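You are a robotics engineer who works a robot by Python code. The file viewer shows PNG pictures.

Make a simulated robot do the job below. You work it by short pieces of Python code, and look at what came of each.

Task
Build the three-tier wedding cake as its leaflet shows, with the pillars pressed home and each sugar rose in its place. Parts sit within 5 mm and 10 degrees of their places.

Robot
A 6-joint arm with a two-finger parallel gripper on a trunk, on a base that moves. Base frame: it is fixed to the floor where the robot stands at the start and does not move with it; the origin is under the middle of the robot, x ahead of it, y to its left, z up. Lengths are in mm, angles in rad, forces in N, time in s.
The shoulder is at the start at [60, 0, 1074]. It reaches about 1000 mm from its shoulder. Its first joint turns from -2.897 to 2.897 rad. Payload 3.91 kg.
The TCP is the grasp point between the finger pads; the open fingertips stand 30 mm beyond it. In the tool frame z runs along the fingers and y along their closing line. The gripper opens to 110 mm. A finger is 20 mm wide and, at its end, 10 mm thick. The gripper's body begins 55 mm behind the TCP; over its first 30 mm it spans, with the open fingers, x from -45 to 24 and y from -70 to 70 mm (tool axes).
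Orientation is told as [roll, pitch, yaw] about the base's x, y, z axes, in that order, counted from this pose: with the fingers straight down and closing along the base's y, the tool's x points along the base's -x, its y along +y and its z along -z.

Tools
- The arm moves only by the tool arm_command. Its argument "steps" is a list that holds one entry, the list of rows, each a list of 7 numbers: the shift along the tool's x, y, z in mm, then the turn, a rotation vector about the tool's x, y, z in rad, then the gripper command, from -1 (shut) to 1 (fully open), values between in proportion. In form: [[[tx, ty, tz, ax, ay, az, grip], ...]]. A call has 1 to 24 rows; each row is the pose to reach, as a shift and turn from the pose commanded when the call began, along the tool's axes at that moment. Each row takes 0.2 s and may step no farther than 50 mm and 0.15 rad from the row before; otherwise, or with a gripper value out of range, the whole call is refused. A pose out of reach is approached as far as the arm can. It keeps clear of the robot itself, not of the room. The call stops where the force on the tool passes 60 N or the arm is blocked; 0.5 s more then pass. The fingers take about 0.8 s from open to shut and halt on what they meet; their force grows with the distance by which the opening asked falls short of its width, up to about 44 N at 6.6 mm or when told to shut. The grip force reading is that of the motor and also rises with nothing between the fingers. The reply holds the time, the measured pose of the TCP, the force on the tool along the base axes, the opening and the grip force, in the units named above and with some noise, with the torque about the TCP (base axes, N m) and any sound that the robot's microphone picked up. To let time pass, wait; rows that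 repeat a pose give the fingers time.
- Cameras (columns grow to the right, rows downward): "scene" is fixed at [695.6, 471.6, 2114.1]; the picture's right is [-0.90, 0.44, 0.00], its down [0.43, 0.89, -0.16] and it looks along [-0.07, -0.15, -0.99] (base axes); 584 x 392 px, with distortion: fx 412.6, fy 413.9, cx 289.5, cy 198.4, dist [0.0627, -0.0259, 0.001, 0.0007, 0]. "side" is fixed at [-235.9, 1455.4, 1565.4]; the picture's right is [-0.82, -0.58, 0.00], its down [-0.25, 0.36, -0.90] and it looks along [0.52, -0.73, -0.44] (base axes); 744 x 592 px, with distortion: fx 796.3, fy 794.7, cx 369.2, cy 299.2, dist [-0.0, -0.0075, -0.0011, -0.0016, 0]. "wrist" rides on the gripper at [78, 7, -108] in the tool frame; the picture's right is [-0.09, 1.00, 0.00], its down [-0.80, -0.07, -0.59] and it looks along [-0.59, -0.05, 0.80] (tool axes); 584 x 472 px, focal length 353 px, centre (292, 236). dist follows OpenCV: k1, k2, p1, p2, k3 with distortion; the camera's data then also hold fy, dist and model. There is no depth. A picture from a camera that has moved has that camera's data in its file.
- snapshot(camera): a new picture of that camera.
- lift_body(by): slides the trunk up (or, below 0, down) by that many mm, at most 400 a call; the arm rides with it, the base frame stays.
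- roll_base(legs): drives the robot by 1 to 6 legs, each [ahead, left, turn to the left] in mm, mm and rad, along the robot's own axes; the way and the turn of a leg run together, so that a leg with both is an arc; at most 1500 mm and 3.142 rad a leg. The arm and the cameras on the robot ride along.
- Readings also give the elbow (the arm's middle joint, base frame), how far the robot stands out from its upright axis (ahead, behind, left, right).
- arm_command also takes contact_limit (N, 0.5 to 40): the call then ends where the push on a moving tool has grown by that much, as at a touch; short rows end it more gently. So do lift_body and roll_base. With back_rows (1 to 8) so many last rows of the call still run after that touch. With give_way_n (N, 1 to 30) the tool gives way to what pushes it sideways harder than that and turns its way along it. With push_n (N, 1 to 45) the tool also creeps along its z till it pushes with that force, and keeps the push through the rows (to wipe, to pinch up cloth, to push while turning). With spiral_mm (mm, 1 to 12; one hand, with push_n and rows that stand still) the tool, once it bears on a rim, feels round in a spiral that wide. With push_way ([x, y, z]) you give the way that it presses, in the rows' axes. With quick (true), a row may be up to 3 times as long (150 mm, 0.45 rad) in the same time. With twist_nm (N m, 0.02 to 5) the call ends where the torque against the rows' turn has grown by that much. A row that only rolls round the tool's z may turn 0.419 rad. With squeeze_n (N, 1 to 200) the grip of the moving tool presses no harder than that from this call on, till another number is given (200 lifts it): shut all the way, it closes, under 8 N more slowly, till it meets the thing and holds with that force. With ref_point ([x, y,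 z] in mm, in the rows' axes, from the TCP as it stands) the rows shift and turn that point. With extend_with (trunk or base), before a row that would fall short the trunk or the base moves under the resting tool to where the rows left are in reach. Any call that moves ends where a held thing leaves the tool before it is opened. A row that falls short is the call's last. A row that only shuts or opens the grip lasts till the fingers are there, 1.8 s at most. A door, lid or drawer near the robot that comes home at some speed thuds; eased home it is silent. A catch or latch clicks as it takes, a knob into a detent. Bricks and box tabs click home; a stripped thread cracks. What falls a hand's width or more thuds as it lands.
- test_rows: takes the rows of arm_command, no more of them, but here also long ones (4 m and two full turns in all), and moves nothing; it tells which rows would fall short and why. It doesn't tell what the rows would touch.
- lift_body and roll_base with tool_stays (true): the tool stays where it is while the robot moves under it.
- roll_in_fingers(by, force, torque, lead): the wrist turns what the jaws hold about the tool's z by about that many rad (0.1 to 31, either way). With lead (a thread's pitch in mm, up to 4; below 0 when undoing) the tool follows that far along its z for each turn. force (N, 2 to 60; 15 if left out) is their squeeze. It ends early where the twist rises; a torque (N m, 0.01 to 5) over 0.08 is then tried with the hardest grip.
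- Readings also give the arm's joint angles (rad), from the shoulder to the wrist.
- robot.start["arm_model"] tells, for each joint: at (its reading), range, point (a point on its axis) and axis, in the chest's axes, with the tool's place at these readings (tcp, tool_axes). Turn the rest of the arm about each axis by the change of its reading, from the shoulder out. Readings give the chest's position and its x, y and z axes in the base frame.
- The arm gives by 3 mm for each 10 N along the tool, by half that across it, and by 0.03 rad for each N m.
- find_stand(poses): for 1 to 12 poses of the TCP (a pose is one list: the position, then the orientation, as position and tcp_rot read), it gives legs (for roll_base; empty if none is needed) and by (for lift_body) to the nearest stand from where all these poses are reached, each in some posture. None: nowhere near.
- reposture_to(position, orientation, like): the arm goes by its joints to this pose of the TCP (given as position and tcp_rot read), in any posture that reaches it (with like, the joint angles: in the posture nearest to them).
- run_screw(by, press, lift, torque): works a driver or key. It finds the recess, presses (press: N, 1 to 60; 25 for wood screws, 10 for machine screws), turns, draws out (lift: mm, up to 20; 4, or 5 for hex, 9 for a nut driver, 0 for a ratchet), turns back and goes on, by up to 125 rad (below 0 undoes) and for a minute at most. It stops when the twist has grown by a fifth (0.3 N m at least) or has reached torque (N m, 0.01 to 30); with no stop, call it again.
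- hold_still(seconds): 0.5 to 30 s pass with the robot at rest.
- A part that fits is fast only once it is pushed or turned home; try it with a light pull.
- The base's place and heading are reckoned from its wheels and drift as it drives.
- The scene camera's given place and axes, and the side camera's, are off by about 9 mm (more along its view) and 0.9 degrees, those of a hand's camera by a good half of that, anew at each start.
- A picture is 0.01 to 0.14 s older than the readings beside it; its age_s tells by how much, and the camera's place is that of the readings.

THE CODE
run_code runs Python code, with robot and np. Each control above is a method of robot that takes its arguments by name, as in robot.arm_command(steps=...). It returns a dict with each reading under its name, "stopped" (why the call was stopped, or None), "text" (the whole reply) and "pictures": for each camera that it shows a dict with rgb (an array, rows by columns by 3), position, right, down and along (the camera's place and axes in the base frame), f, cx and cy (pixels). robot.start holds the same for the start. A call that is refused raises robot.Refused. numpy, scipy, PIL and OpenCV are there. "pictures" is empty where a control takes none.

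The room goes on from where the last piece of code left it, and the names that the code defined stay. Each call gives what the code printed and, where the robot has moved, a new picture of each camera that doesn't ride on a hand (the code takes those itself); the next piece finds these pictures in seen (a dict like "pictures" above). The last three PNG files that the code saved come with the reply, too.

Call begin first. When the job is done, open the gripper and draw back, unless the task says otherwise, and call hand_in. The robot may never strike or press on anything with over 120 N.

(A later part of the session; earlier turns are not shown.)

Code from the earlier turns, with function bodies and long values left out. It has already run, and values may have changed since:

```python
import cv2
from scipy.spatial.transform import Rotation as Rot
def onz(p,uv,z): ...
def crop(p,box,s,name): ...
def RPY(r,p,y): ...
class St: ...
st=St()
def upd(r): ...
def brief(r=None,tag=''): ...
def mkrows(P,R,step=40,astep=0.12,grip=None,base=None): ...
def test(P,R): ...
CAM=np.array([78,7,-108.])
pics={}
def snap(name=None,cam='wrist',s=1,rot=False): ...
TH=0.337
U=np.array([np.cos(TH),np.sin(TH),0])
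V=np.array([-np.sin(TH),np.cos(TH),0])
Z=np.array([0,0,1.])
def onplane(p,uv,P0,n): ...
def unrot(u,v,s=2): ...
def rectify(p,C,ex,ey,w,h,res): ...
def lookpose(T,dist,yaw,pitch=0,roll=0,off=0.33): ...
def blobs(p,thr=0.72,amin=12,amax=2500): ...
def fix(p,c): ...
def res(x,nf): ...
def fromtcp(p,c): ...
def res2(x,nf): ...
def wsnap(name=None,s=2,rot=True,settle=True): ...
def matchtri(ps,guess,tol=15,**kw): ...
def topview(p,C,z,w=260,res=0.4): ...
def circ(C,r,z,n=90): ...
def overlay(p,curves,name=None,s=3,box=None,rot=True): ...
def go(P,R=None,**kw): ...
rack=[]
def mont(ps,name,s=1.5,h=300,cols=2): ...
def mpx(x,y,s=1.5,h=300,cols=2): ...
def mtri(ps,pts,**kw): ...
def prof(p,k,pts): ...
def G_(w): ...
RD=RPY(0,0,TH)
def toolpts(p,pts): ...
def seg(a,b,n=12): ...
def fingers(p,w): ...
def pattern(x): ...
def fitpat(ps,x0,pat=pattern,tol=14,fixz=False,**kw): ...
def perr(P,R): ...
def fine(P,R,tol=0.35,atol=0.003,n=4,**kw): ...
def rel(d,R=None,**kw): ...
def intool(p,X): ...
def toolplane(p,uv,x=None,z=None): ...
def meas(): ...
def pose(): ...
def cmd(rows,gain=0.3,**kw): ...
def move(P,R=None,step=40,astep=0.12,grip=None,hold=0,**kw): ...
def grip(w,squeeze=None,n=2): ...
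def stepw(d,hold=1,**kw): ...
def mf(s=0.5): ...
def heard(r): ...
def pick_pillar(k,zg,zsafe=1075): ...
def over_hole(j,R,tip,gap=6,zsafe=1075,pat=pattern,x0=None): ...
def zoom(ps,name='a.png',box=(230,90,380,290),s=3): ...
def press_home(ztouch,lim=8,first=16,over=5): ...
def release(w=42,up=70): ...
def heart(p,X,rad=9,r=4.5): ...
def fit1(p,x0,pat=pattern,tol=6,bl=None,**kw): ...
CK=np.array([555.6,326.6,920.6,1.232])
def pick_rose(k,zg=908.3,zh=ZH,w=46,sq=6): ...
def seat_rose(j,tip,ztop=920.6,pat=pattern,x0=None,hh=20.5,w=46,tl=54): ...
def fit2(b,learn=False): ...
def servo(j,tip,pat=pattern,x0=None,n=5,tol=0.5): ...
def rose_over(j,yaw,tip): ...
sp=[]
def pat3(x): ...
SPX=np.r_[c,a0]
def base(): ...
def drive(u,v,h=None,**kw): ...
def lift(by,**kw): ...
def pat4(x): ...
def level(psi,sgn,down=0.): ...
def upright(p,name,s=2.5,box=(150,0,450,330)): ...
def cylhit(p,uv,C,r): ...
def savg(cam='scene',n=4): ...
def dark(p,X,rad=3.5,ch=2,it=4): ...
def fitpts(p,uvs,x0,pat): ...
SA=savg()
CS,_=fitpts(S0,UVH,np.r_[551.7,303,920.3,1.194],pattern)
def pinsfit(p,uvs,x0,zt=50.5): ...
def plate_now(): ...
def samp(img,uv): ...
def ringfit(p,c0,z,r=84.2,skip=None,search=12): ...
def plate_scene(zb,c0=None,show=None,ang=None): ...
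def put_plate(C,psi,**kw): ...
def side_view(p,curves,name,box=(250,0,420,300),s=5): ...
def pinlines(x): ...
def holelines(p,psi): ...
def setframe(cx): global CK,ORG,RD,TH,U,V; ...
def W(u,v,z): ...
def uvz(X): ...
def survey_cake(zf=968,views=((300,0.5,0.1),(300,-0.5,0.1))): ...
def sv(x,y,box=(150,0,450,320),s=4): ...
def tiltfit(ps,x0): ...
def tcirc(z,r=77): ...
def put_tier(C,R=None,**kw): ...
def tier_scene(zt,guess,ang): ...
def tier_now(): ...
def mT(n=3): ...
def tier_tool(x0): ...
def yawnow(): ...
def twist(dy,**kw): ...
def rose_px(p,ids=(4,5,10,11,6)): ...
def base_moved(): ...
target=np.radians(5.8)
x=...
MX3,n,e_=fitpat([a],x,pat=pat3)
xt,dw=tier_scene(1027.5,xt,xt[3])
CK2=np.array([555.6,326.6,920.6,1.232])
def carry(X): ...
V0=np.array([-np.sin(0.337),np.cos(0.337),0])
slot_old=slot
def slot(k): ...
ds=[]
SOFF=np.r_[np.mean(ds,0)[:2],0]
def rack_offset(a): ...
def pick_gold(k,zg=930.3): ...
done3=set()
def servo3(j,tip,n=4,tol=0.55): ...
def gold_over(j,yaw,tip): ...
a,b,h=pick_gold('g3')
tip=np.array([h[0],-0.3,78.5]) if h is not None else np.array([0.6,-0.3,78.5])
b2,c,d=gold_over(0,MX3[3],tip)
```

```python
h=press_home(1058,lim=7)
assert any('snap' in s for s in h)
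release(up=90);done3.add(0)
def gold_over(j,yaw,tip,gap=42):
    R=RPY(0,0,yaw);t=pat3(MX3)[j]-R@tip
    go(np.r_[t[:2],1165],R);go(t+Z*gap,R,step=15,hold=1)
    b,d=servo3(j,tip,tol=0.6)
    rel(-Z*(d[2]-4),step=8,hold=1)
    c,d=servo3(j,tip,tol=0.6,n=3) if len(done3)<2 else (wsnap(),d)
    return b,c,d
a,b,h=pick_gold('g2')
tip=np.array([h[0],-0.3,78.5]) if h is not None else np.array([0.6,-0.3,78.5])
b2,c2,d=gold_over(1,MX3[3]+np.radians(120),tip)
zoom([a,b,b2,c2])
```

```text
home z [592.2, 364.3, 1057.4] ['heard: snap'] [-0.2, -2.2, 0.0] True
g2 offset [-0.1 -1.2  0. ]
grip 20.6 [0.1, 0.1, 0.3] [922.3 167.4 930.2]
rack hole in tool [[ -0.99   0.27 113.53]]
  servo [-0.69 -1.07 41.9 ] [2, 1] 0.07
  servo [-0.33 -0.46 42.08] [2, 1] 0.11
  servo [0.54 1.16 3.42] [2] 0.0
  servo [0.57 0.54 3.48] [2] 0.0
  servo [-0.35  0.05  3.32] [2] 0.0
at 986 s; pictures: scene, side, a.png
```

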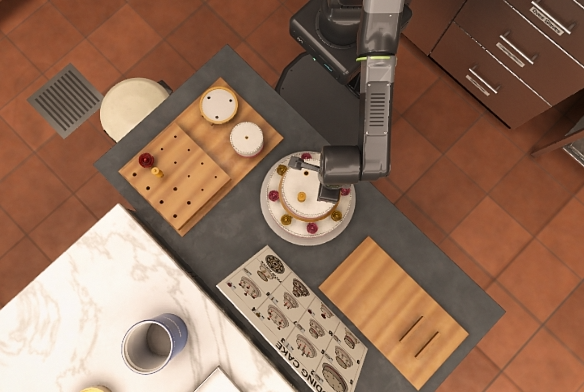

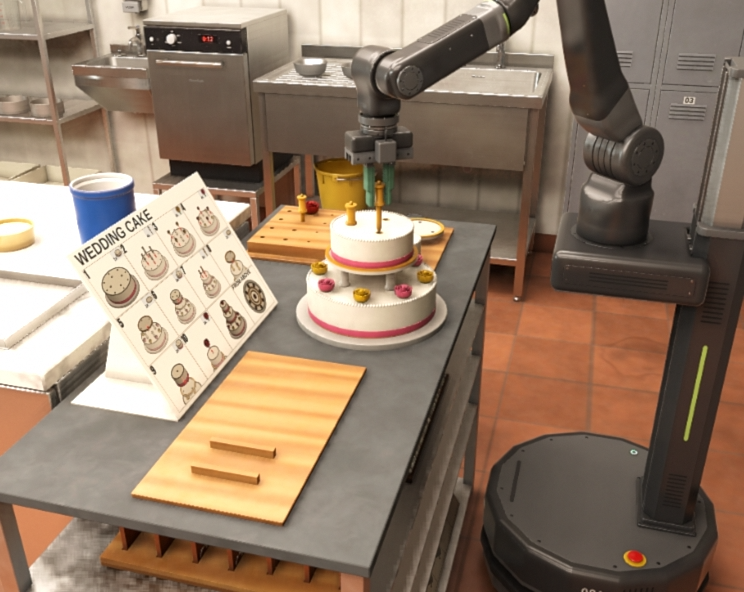

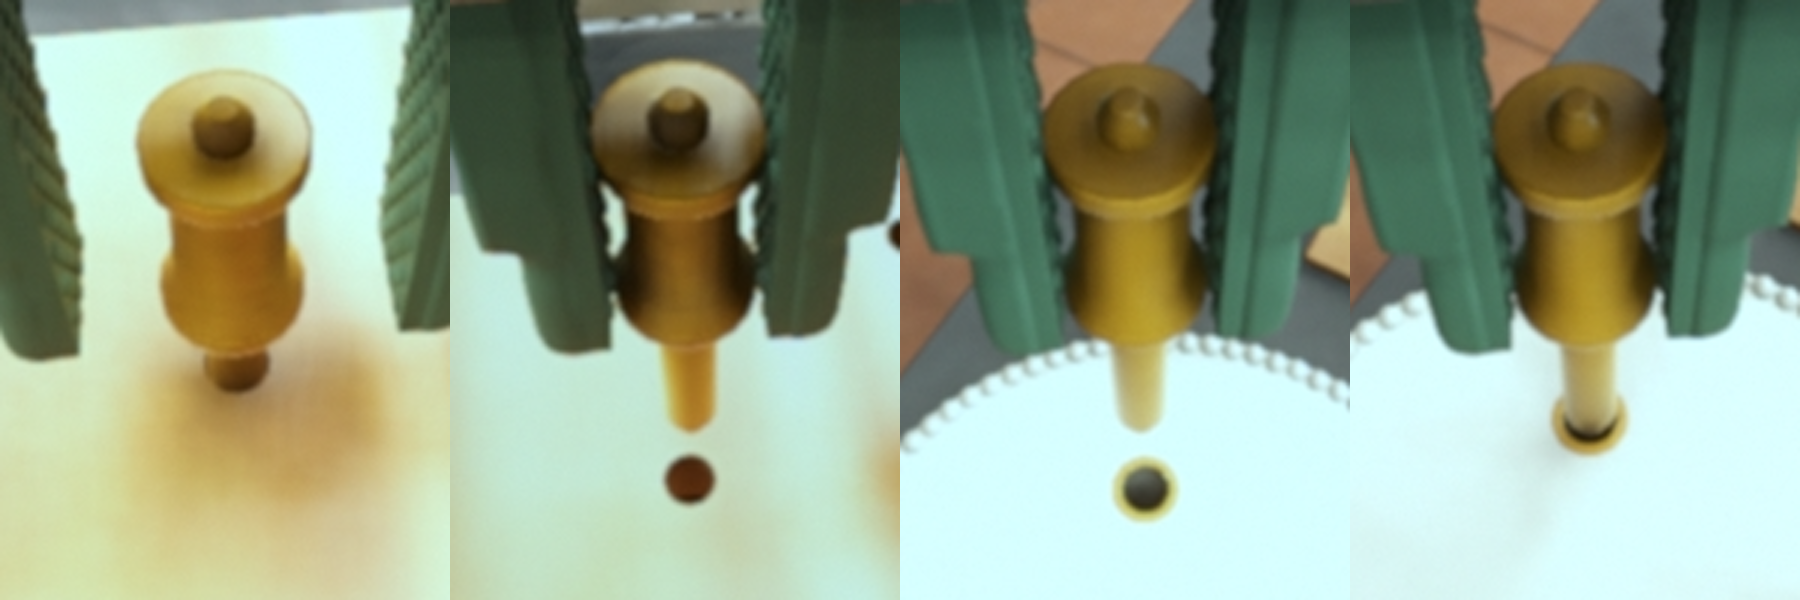

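```python
h=press_home(1057.5,lim=7)
assert any('snap' in s for s in h)
release(up=90);done3.add(1)
a,b,h=pick_gold('g1')
tip=np.array([h[0],-0.3,78.5]) if h is not None else np.array([0.0,-0.3,78.5])
b2,c3,d=gold_over(2,MX3[3]+np.radians(60),tip)
zoom([b,b2,c3,c])
```

```text
home z [525.7, 368.5, 1054.8] [] [-0.6, 0.8, 0.5] True
Traceback (most recent call last):
  File "code88", line 3, in <module>
    assert any('snap' in s for s in h)
           ~~~^^^^^^^^^^^^^^^^^^^^^^^^
AssertionError
at 993 s; pictures: scene, side
```

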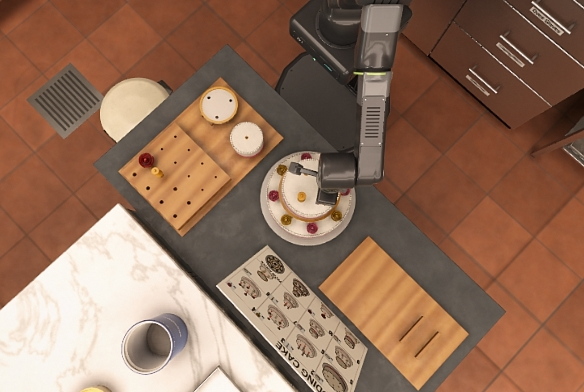

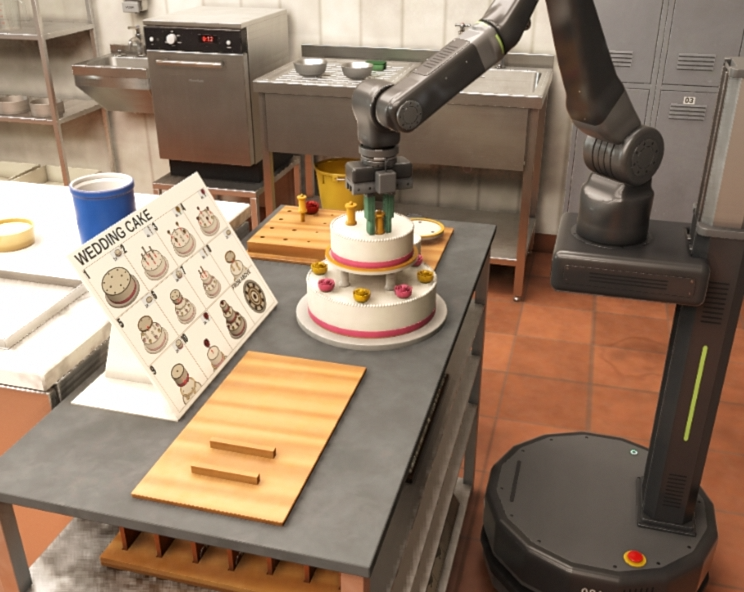

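```python
def repress(lim=8):
    r=grip(40);h=heard(r);rel([0,0,8],step=8,hold=1);r=grip(0,squeeze=25,n=3);h+=heard(r);print(r['gripper_width'],mf())
    z0=pose()[0][2]
    r=rel([0,0,-7],step=1,contact_limit=lim);h+=heard(r);print('press',round(r['position'][2]-z0,1),h,bool(r['stopped']))
    return h
def pulltest():
    z0=pose()[0][2]
    r=rel([0,0,3.5],step=0.6,contact_limit=2.5);print('pull',round(r['position'][2]-z0,1),'held' if r['stopped'] else 'LOOSE',heard(r))
    if not r['stopped']: move(np.r_[pose()[0][:2],z0],step=1,contact_limit=4)
    return bool(r['stopped'])
h=repress();ok=pulltest()
a=wsnap();zoom([a])
```

```text
20.5 [ 0.11  0.09 -0.18]
press -1.0 ['heard: snap'] True
pull 0.0 held []
at 999 s; pictures: scene, side, a.png
```

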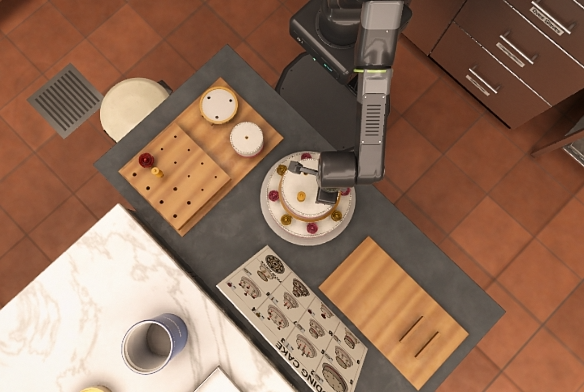

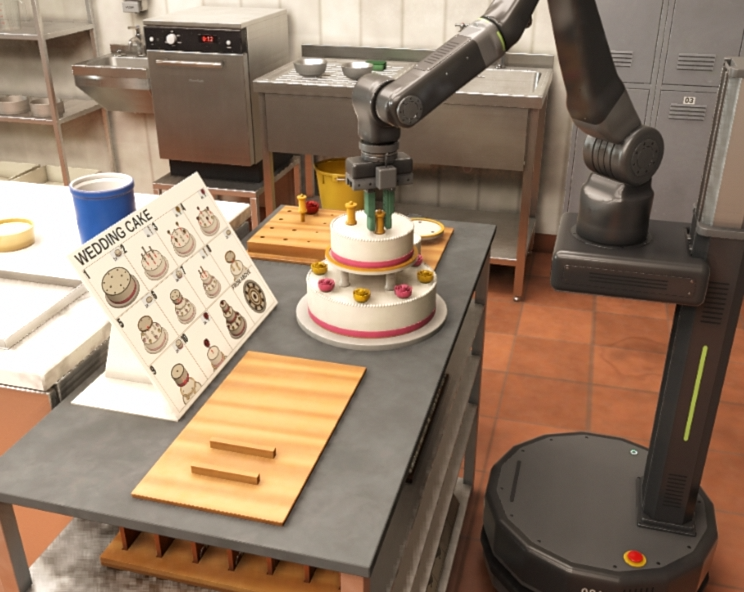

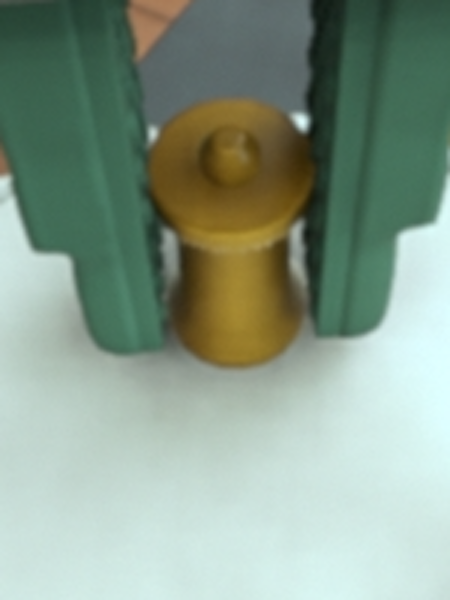

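```python
release(up=85);done3.add(1)
a,b,h=pick_gold('g1',zg=931.6)
tip=np.array([h[0],-0.3,79.5]) if h is not None else np.array([0.0,-0.3,79.5])
b2,c3,d=gold_over(2,MX3[3]+np.radians(60),tip)
zoom([b,b2,c3,c])
```

```text
g1 offset [ 0.6 -1.5  0. ]
grip 20.8 [-0.4, 0.0, 1.4] [946.3 111.3 931.7]
rack hole in tool [[  1.37   1.2  115.57]]
  servo [ 1.66 -0.9  42.22] [2] 0.0
  servo [ 0.17  0.63 42.29] [2] 0.0
  servo [-0.35  0.27 41.67] [2] 0.0
at 1030 s; pictures: scene, side, a.png
```

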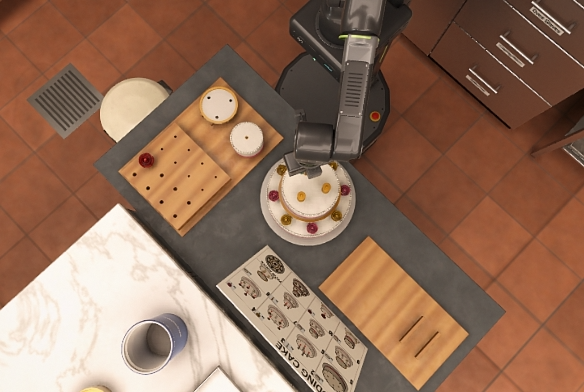

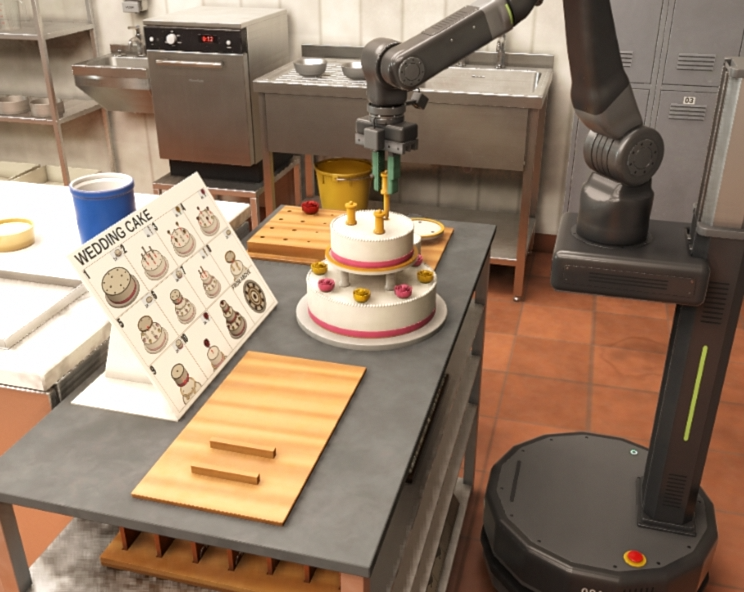

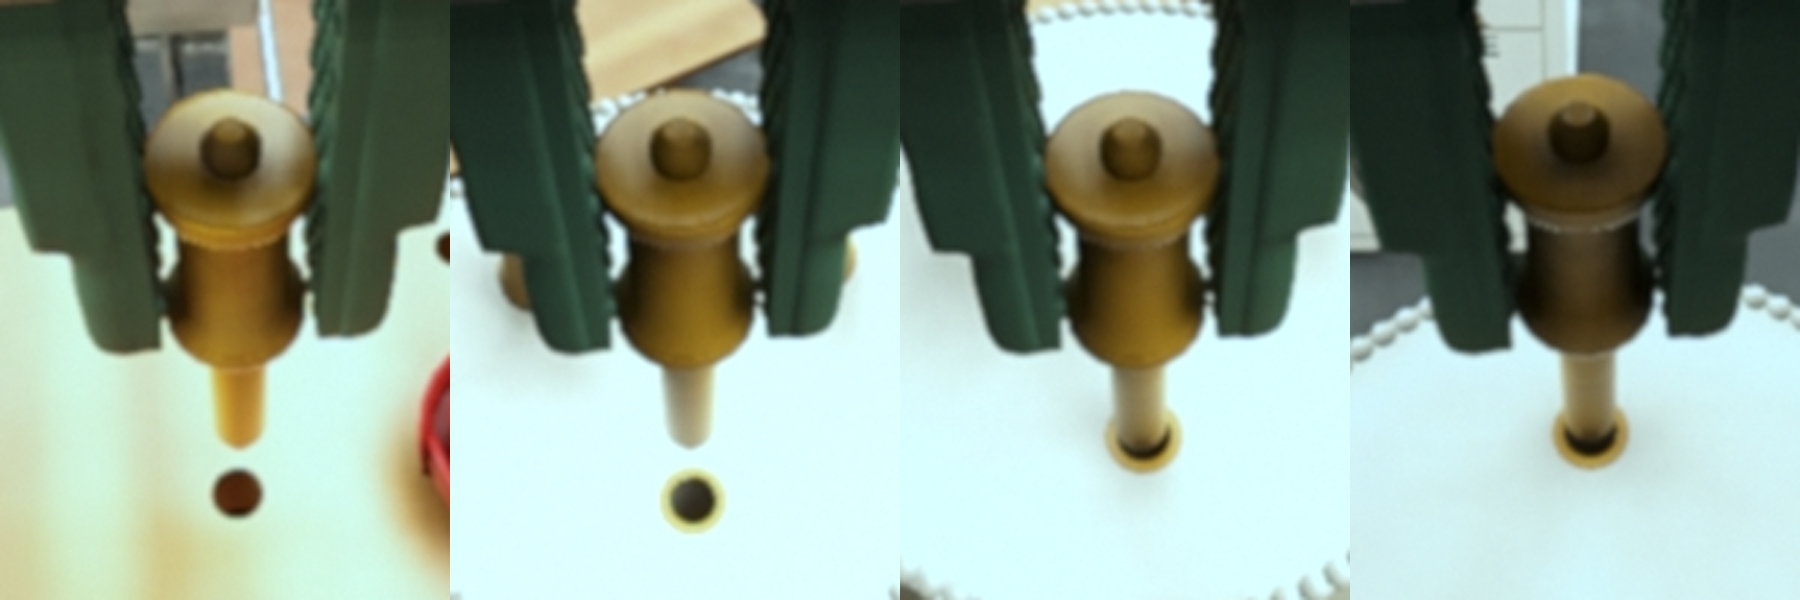

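```python
rel(pose()[1]@np.array([-0.3,-0.7,0]),hold=1)
h=press_home(1059,lim=7)
if not any('snap' in s for s in h): h=repress()
ok=pulltest();release(up=70);done3.add(2)
R=RPY(0,0,MX3[3]);t=pat3(MX3)[0]
go(np.r_[t[:2],1130],R);r=move(np.r_[t[:2],1066],R,step=12,contact_limit=4);print(r['stopped'])
r=grip(0,squeeze=20,n=3);print(r['gripper_width'],mf());ok=pulltest();release(up=80)
go(W(640,-200,1150),RD,grip=1)
sd=savg('side');sd['rgb']=sd['rgb'].astype(np.uint8);crop(sd,(285,170,460,355),5,'b.png')
```

```text
home z [555.9, 305.9, 1057.5] ['heard: snap'] [-0.6, -1.1, 0.3] True
pull 0.0 held []
None
21.0 [-0.74 -1.96  0.39]
pull -1.1 held []
at 1054 s; pictures: scene, side, b.png
```

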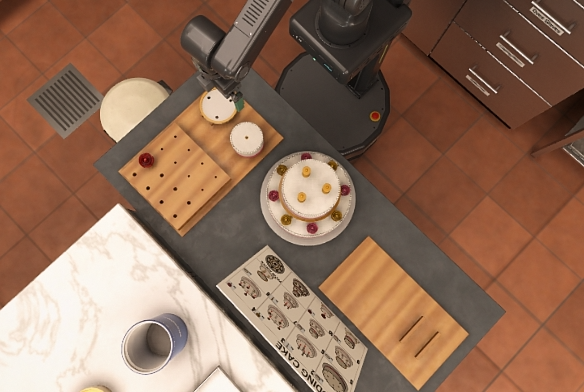

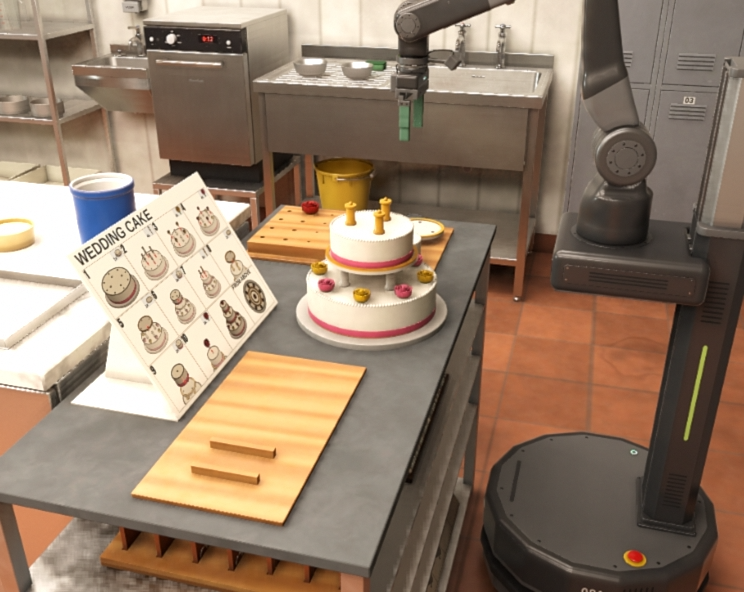

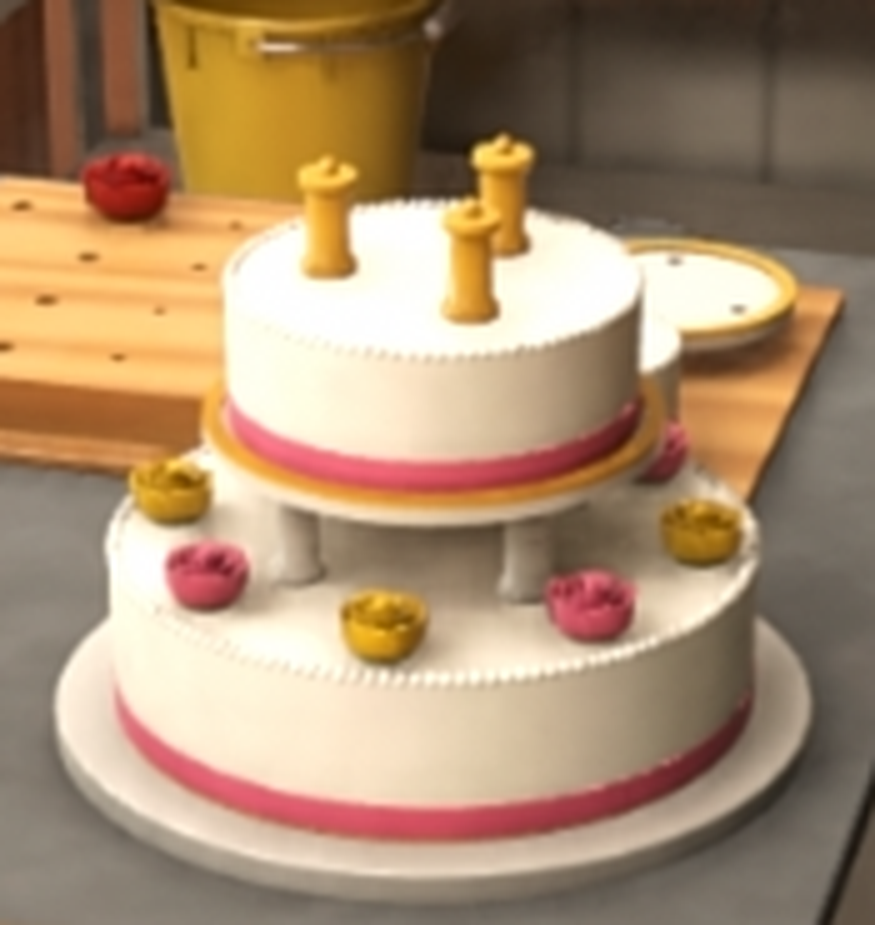

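```python
SPG=np.r_[carry(SPX[:3])[:2],870,SPX[3]+CK[3]-CK2[3]]
P,R=lookpose(SPG[:3],230,TH,0);go(P,R);move(P,R,hold=1);a=wsnap();SX,n,e_=fitpat([a],SPG,pat=pat3);print(uvz(SX[:3]),np.degrees(SX[3]-TH),n,e_)
sp2=[a]
for yaw,pit,d in [(-2.2,-0.75,215),(-0.9,-0.75,215)]:
    P,R=lookpose(SX[:3]-Z*10,d,TH+yaw,pit,off=0.45);print(uvz(P),uvz(P+R@CAM))
    t=test(P+Z*100,R);print(t)
```

```text
[ 634.3 -285.5  871.6] 159.39048964212347 3 0.018907692838434943
[ 676.6 -230.   913.6] [ 759.2 -128.5  939.5]
every row is in reach
[ 592.2 -229.9  913.6] [ 516.5 -123.1  939.5]
every row is in reach
at 1057 s; pictures: scene, side
```

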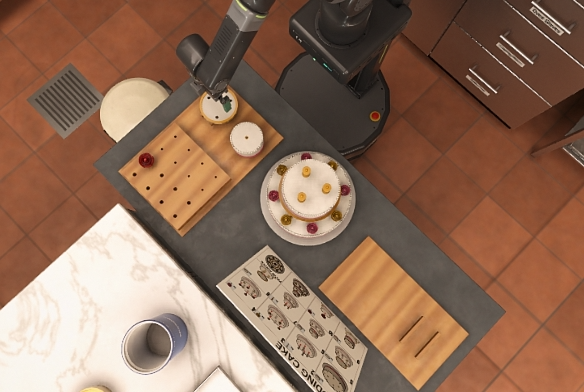

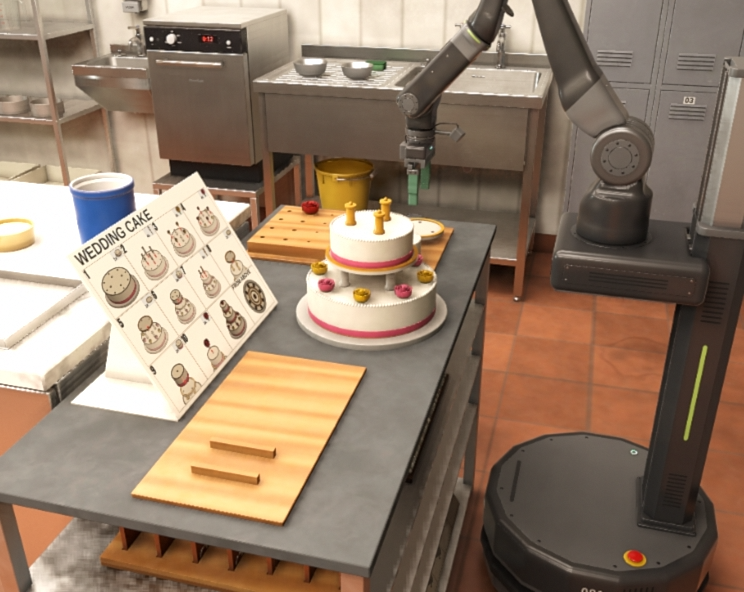

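```python
for yaw,pit,d in [(1.57,-0.8,245)]:
    P,R=lookpose(SX[:3]-Z*10,d,TH+yaw,pit,off=0.48);print(uvz(P),uvz(P+R@CAM))
    go(np.r_[P[:2],1020],RPY(0,0,TH+yaw));go(P+Z*60,R);r=go(P,R,step=15,contact_limit=4);move(P,R,hold=1);sp2.append(wsnap('S1',s=2))
print(st.r['joint angles'])
```

```text
[ 631.4 -388.3  912.5] [ 624.3 -520.2  931.8]
[0.583, 1.072, 0.0, 1.257, 0.656, 1.377, -2.477]
at 1067 s; pictures: scene, side, S1.png
```

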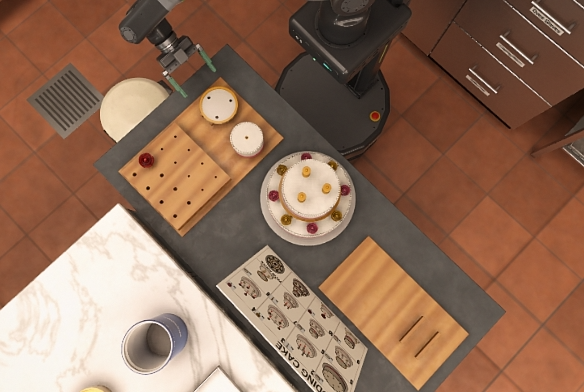

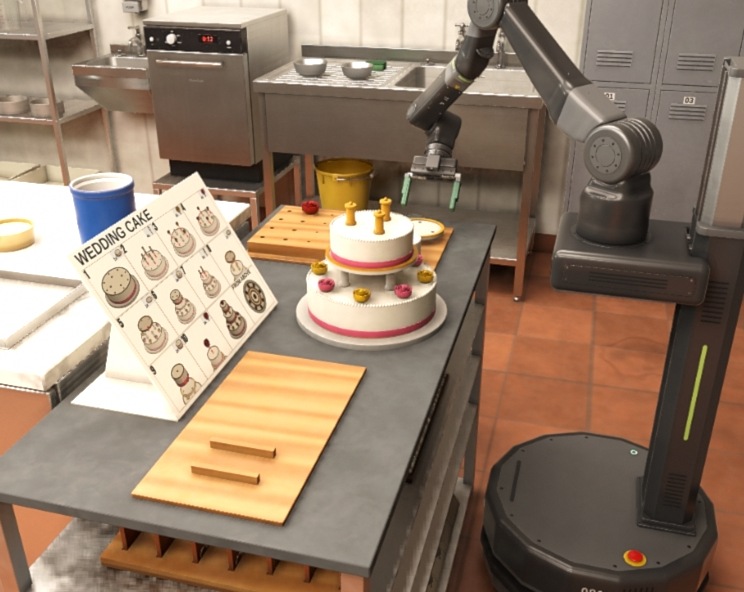

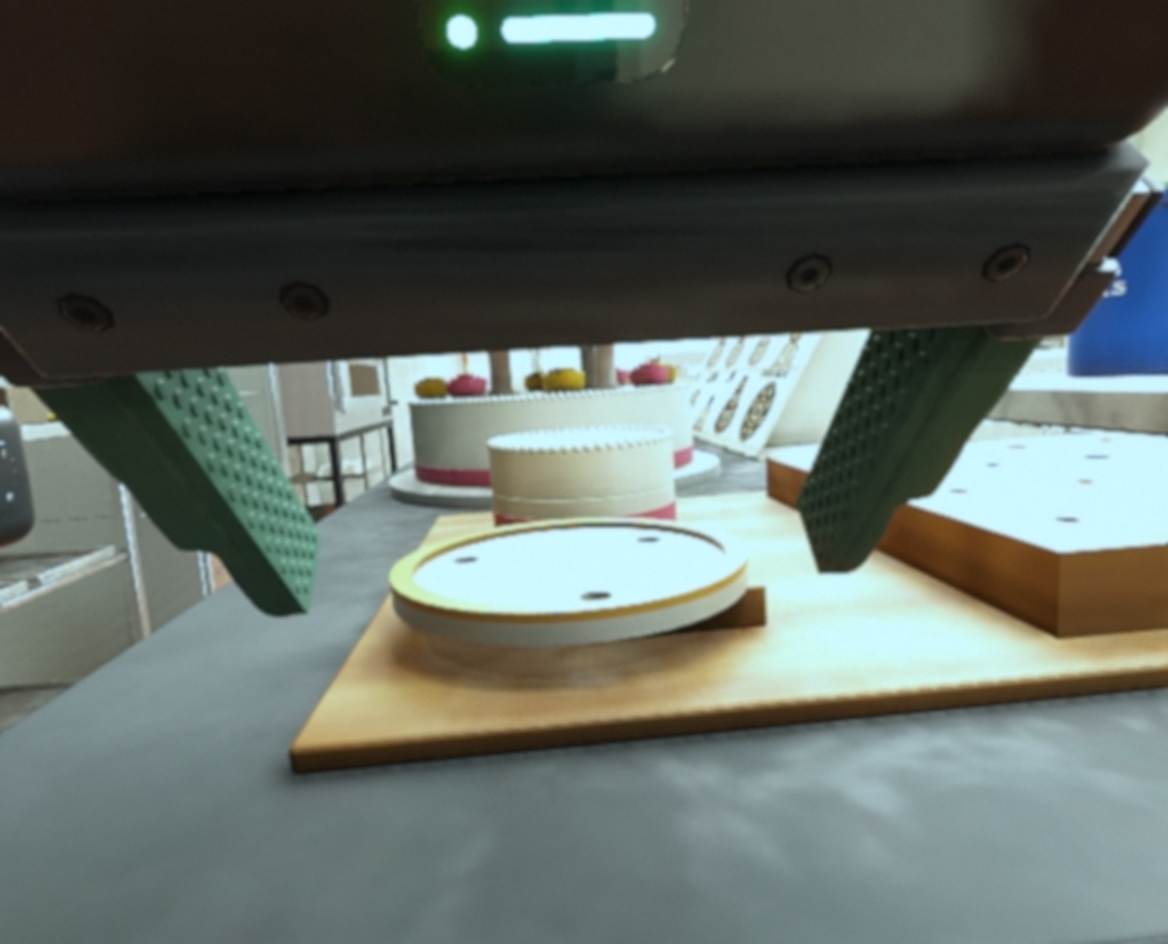

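```python
R=RPY(0,-1.15,TH+1.57);P=W(632,-415,892)
print(test(P,R));r=go(P,R,step=10,astep=0.06,contact_limit=4);brief(r);move(P,R,hold=1);a=wsnap('S2',s=2);sp2.append(a);print(uvz(a['position']))
overlay(a,[circ(SX,60,862.5,120),np.vstack([seg(W(u_,-308,849),W(u_,-308,862),5) for u_ in range(580,720,10)])],'a.png',s=5,box=(180,80,420,220));
```

```text
every row is in reach
 t 1068.4 pos [747.2, -154.2, 890.8] rot [0.003, -1.149, 1.932] F [0.6, -0.1, 0.5] T [0.01, 0.05, 0.0] w 110.2 gf 0.1 stop None
     ["joints allow a turn about the tool's z of: [5.411, -0.349]"]
[ 629.7 -551.   863.1]
at 1070 s; pictures: scene, side, S2.png, a.png
```

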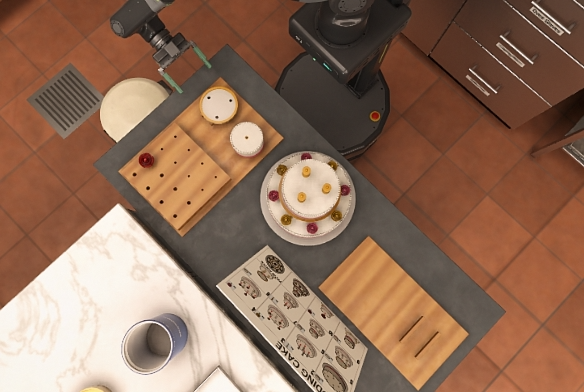

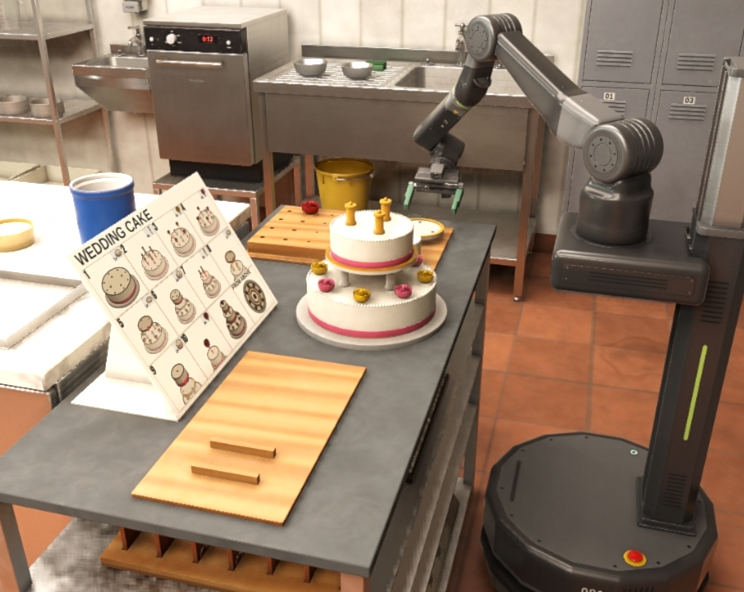

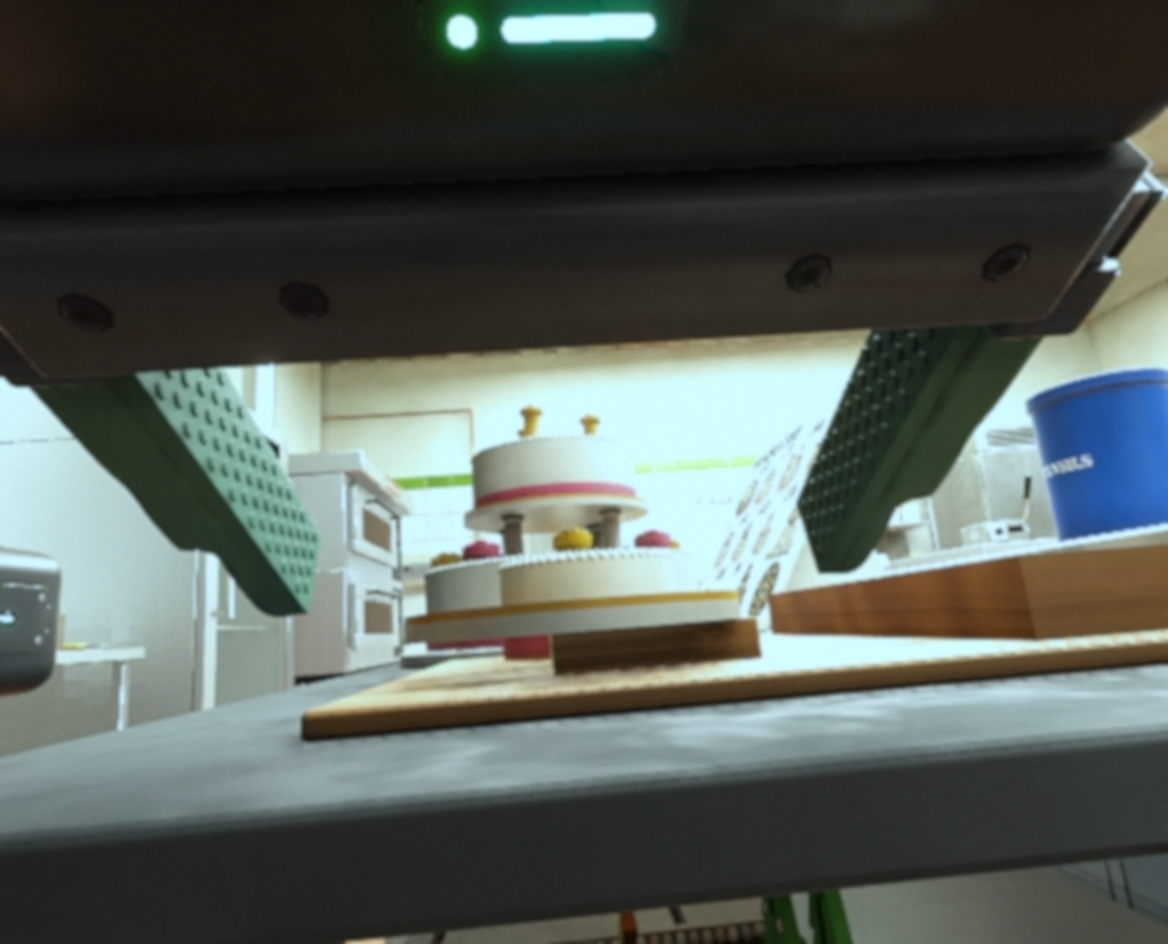

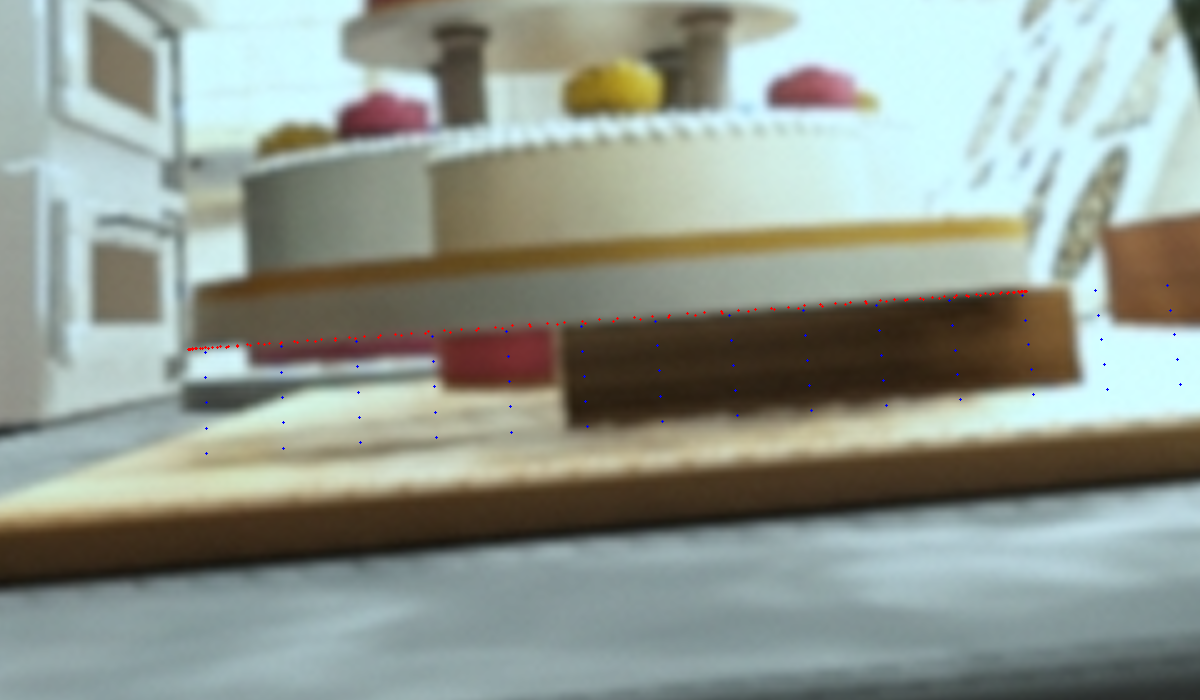

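```python
print('right batten outer foot',uvz(onz(pics['S1'],unrot(766,626),849)),uvz(onz(pics['S1'],unrot(690,631),849)))
print('far ends',[uvz(carry(onz(rack[2],mpx(*q)[1],862.5))) for q in [(103,470),(97,490),(92,545),(85,562)]])
print('left batten',uvz(carry(onz(sp[4],mpx(593,1043)[1],862.5))))
P=W(632,-415,892);go(P+Z*130,pose()[1]);
P,R=lookpose(W(634,-350,860),250,TH+1.57,0.15);go(P,R);move(P,R,hold=1);a=wsnap('S3',s=2)
x,n,e_=fitpat([a],SX,pat=pat3);print(uvz(x[:3]),n)
```

```text
right batten outer foot [ 697.  -306.2  849. ] [ 672.  -305.9  849. ]
far ends [array([ 696.3, -259. ,  862.5]), array([ 695.9, -269.5,  862.5]), array([ 699.7, -297.4,  862.5]), array([ 698.6, -308.3,  862.5])]
left batten [ 692.9 -255.5  862.5]
[ 634.  -286.9  870.9] 3
at 1075 s; pictures: scene, side, S3.png
```

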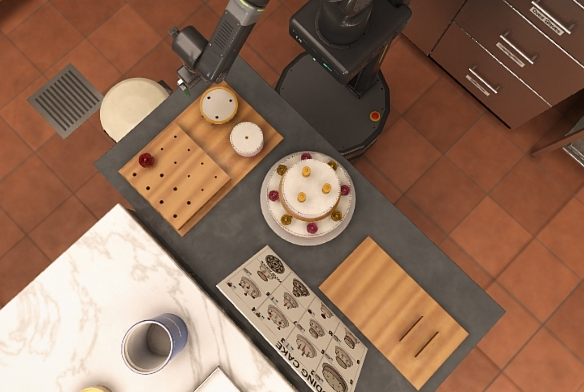

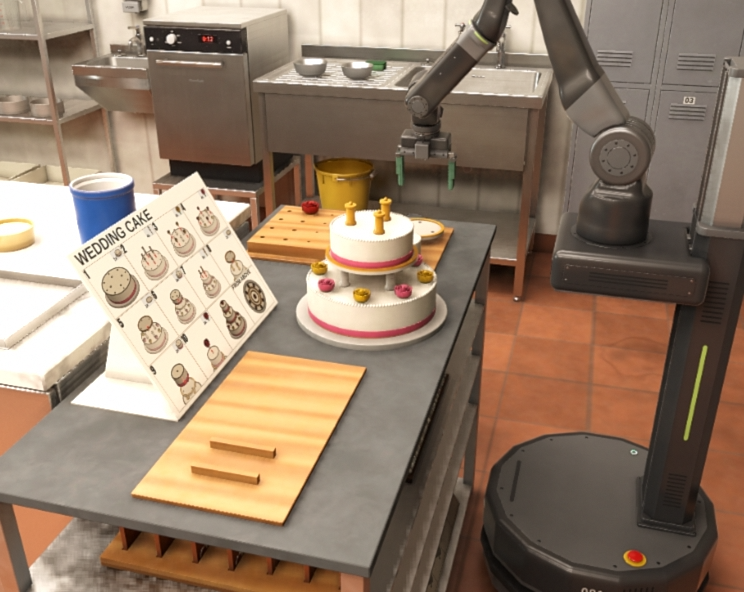

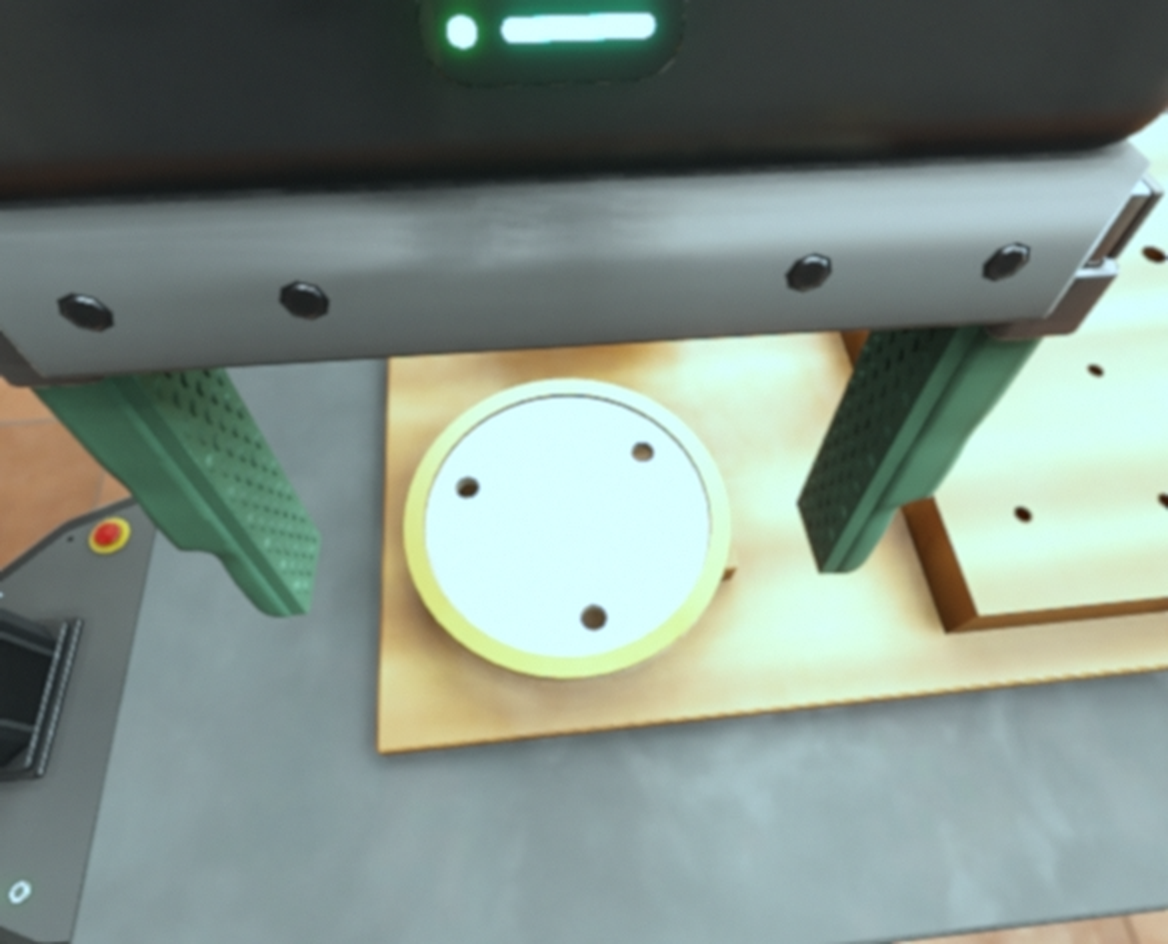

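```python
print('table end',[uvz(onz(a,unrot(*q),843)) for q in [(915,943),(1167,908)]],'board',[uvz(onz(a,unrot(*q),849)) for q in [(380,752),(800,707)]])
SX[:2]=(SX[:2]+x[:2])/2
yaw0=TH+np.radians(90+20);RV=RPY(0,0,yaw0);C_=np.r_[SX[:2],0]
go(C_+Z*980,RV,grip=G_(72));grip(72,squeeze=200);go(C_+Z*925,RV,step=20,hold=1)
def small_tool(x0):
    a=wsnap();x,m,e_=fit1(a,x0,pat3,tol=14) if False else fitpat([a],x0,pat=pat3,tol=14);return x,m,a
x,n,a=small_tool(SX);d=intool(a,x[:3]);print(n,d.round(1));C_=np.r_[x[:2],0]
r=move(C_+Z*905,RV,step=5,contact_limit=3);print(r['stopped'])
r=move(C_+Z*893,RV,step=1,contact_limit=2.5);print(r['position'],bool(r['stopped']))
r=rel([0,0,-3],step=1,hold=1);print(mT(2))
x,n,a=small_tool(x);print(n,uvz(x[:3]),np.degrees(x[3]-TH).round(1),intool(a,x[:3]).round(1));mont([a],'a.png',cols=1)
```

```text
table end [array([ 735.3, -430.7,  843. ]), array([ 820.3, -427.5,  843. ])] board [array([ 564.1, -362.2,  849. ]), array([ 712.6, -357.8,  849. ])]
2 [-0.5 -1.6 54.4]
None
[703.2, -28.8, 898.2] True
(array([ 0.4, -0.6, -7.6]), array([-0.  , -0.05, -0.  ]))
2 [ 634.3 -285.3  867.6] 159.3 [ 1.2  1.2 27.6]
at 1085 s; pictures: scene, side, a.png
```

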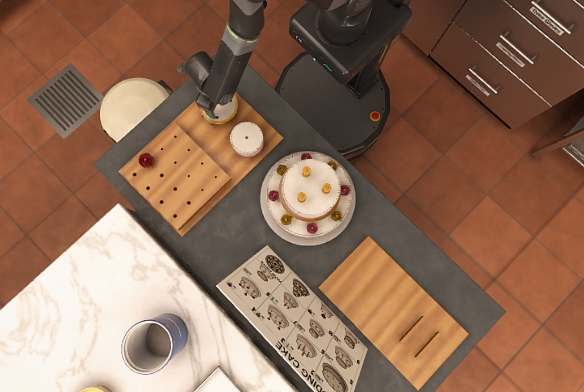

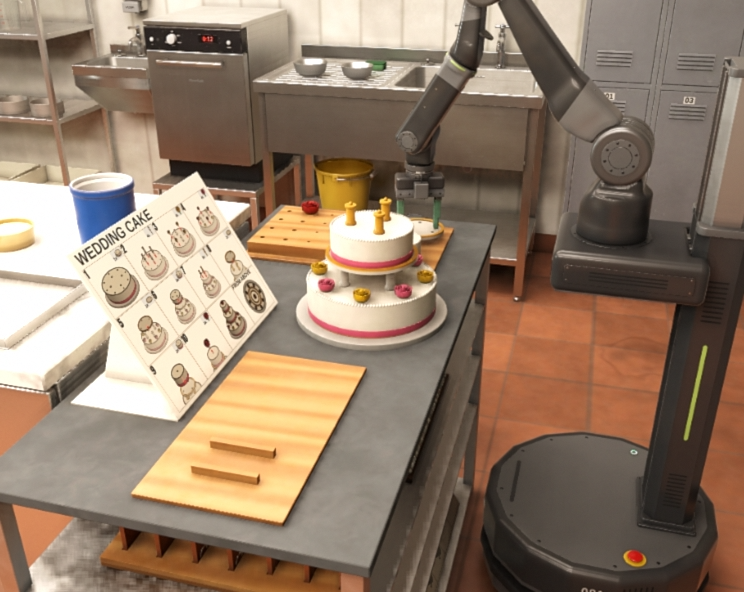

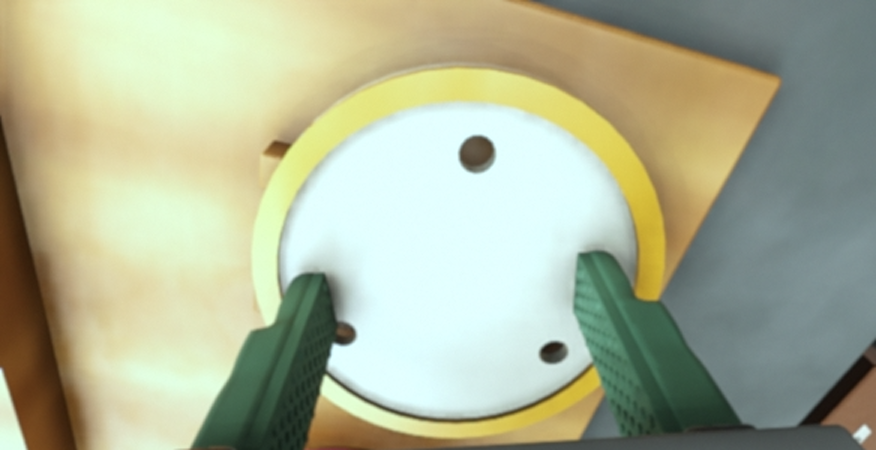

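```python
def drag(dP,dy):
    global x
    P,R=pose();Rn=Rot.from_rotvec([0,0,dy]).as_matrix()@R
    r=move(P+dP,Rn,step=1.5,astep=0.03,hold=1);st.est=(P+dP,Rn)
    x0=x.copy();x0[:2]+=dP[:2];x0[3]+=dy
    x,n,a=small_tool(x0);print(r['force'],n,uvz(x[:3]),np.degrees(x[3]-TH).round(1),intool(a,x[:3]).round(1));return a
a=drag(U*6,np.radians(-8))
a=drag(U*6,np.radians(-18))
a=drag(U*0,np.radians(-19))
mont([a],'a.png',cols=1)
```

```text
[-1.5, 0.9, 7.7] 2 [ 639.7 -284.7  867.5] 152.0 [ 0.7  1.6 27.7]
[-3.4, 1.1, 8.2] 1 [ 645.  -287.5  866.7] 137.0 [ 4.   1.6 28.5]
[-0.8, -3.4, 9.6] 1 [ 643.1 -291.3  865.6] 123.0 [ 8.5  0.3 29.6]
at 1093 s; pictures: scene, side, a.png
```

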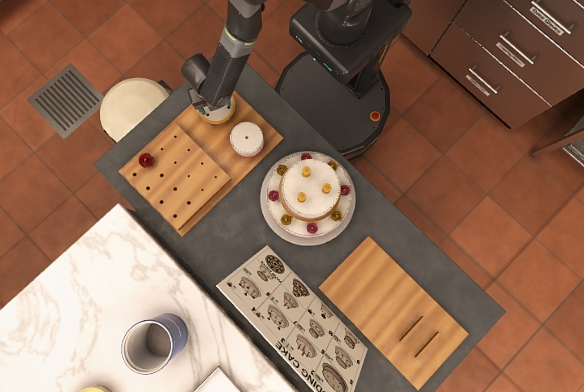

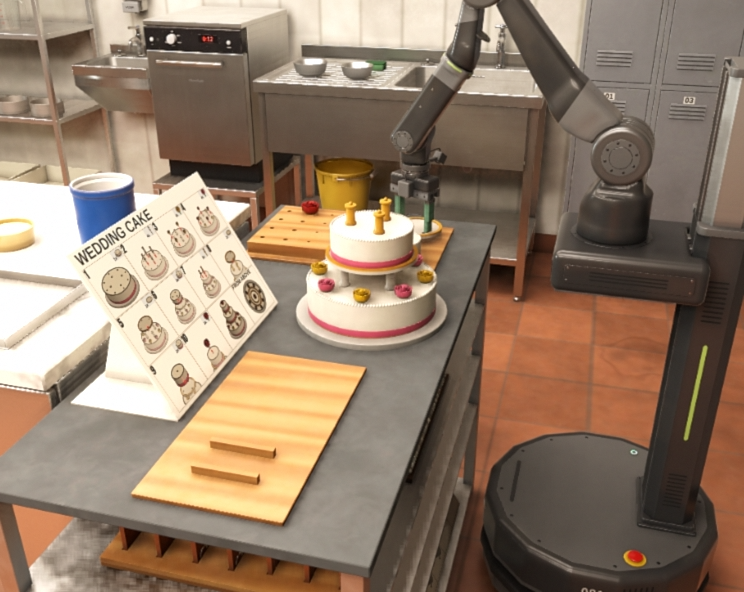

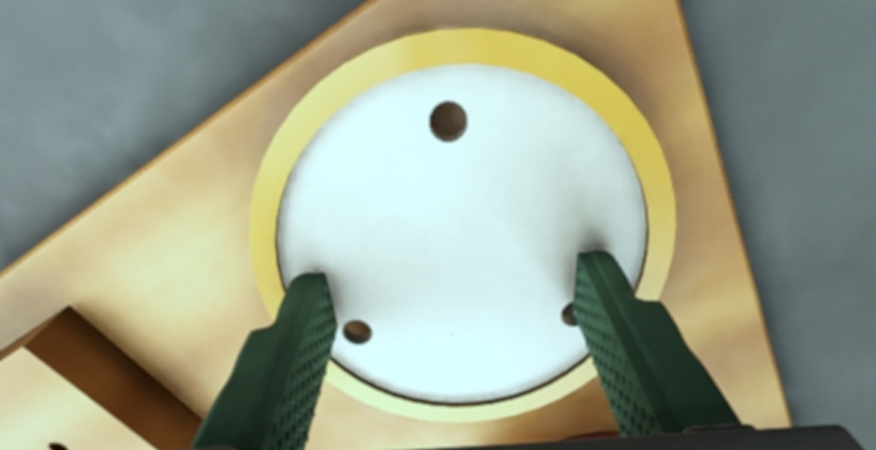

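```python
r=rel([0,0,25],step=8);brief(r)
x[2]=870.5
ps=[]
P,R=lookpose(x[:3],230,TH+np.radians(65));print(uvz(P));go(P,R,hold=1);ps.append(wsnap('a'))
x,n,e=fitpat(ps,x,pat=pat3,tol=20,fixz=True);print(uvz(x[:3]),np.degrees(x[3]-TH),n,e)
overlay(ps[0],[pat3(x),circ(x,60,873.5),circ(x,52.5,873.5)],'a.png',s=2)
```

```text
t 1094.2 pos [714.7, -24.3, 920.3] rot [0.001, 0.001, 1.503] F [-0.8, -0.6, -0.3] T [-0.03, -0.01, -0.02] w 72.1 gf 0.1 stop None
     ["joints allow a turn about the tool's z of: [4.189, -1.745]"]
[ 642.6 -287.2  980.1]
[ 640.8 -291.4  870.5] 127.36508706562816 3 0.12098370177382763
at 1096 s; pictures: scene, side, a.png
```

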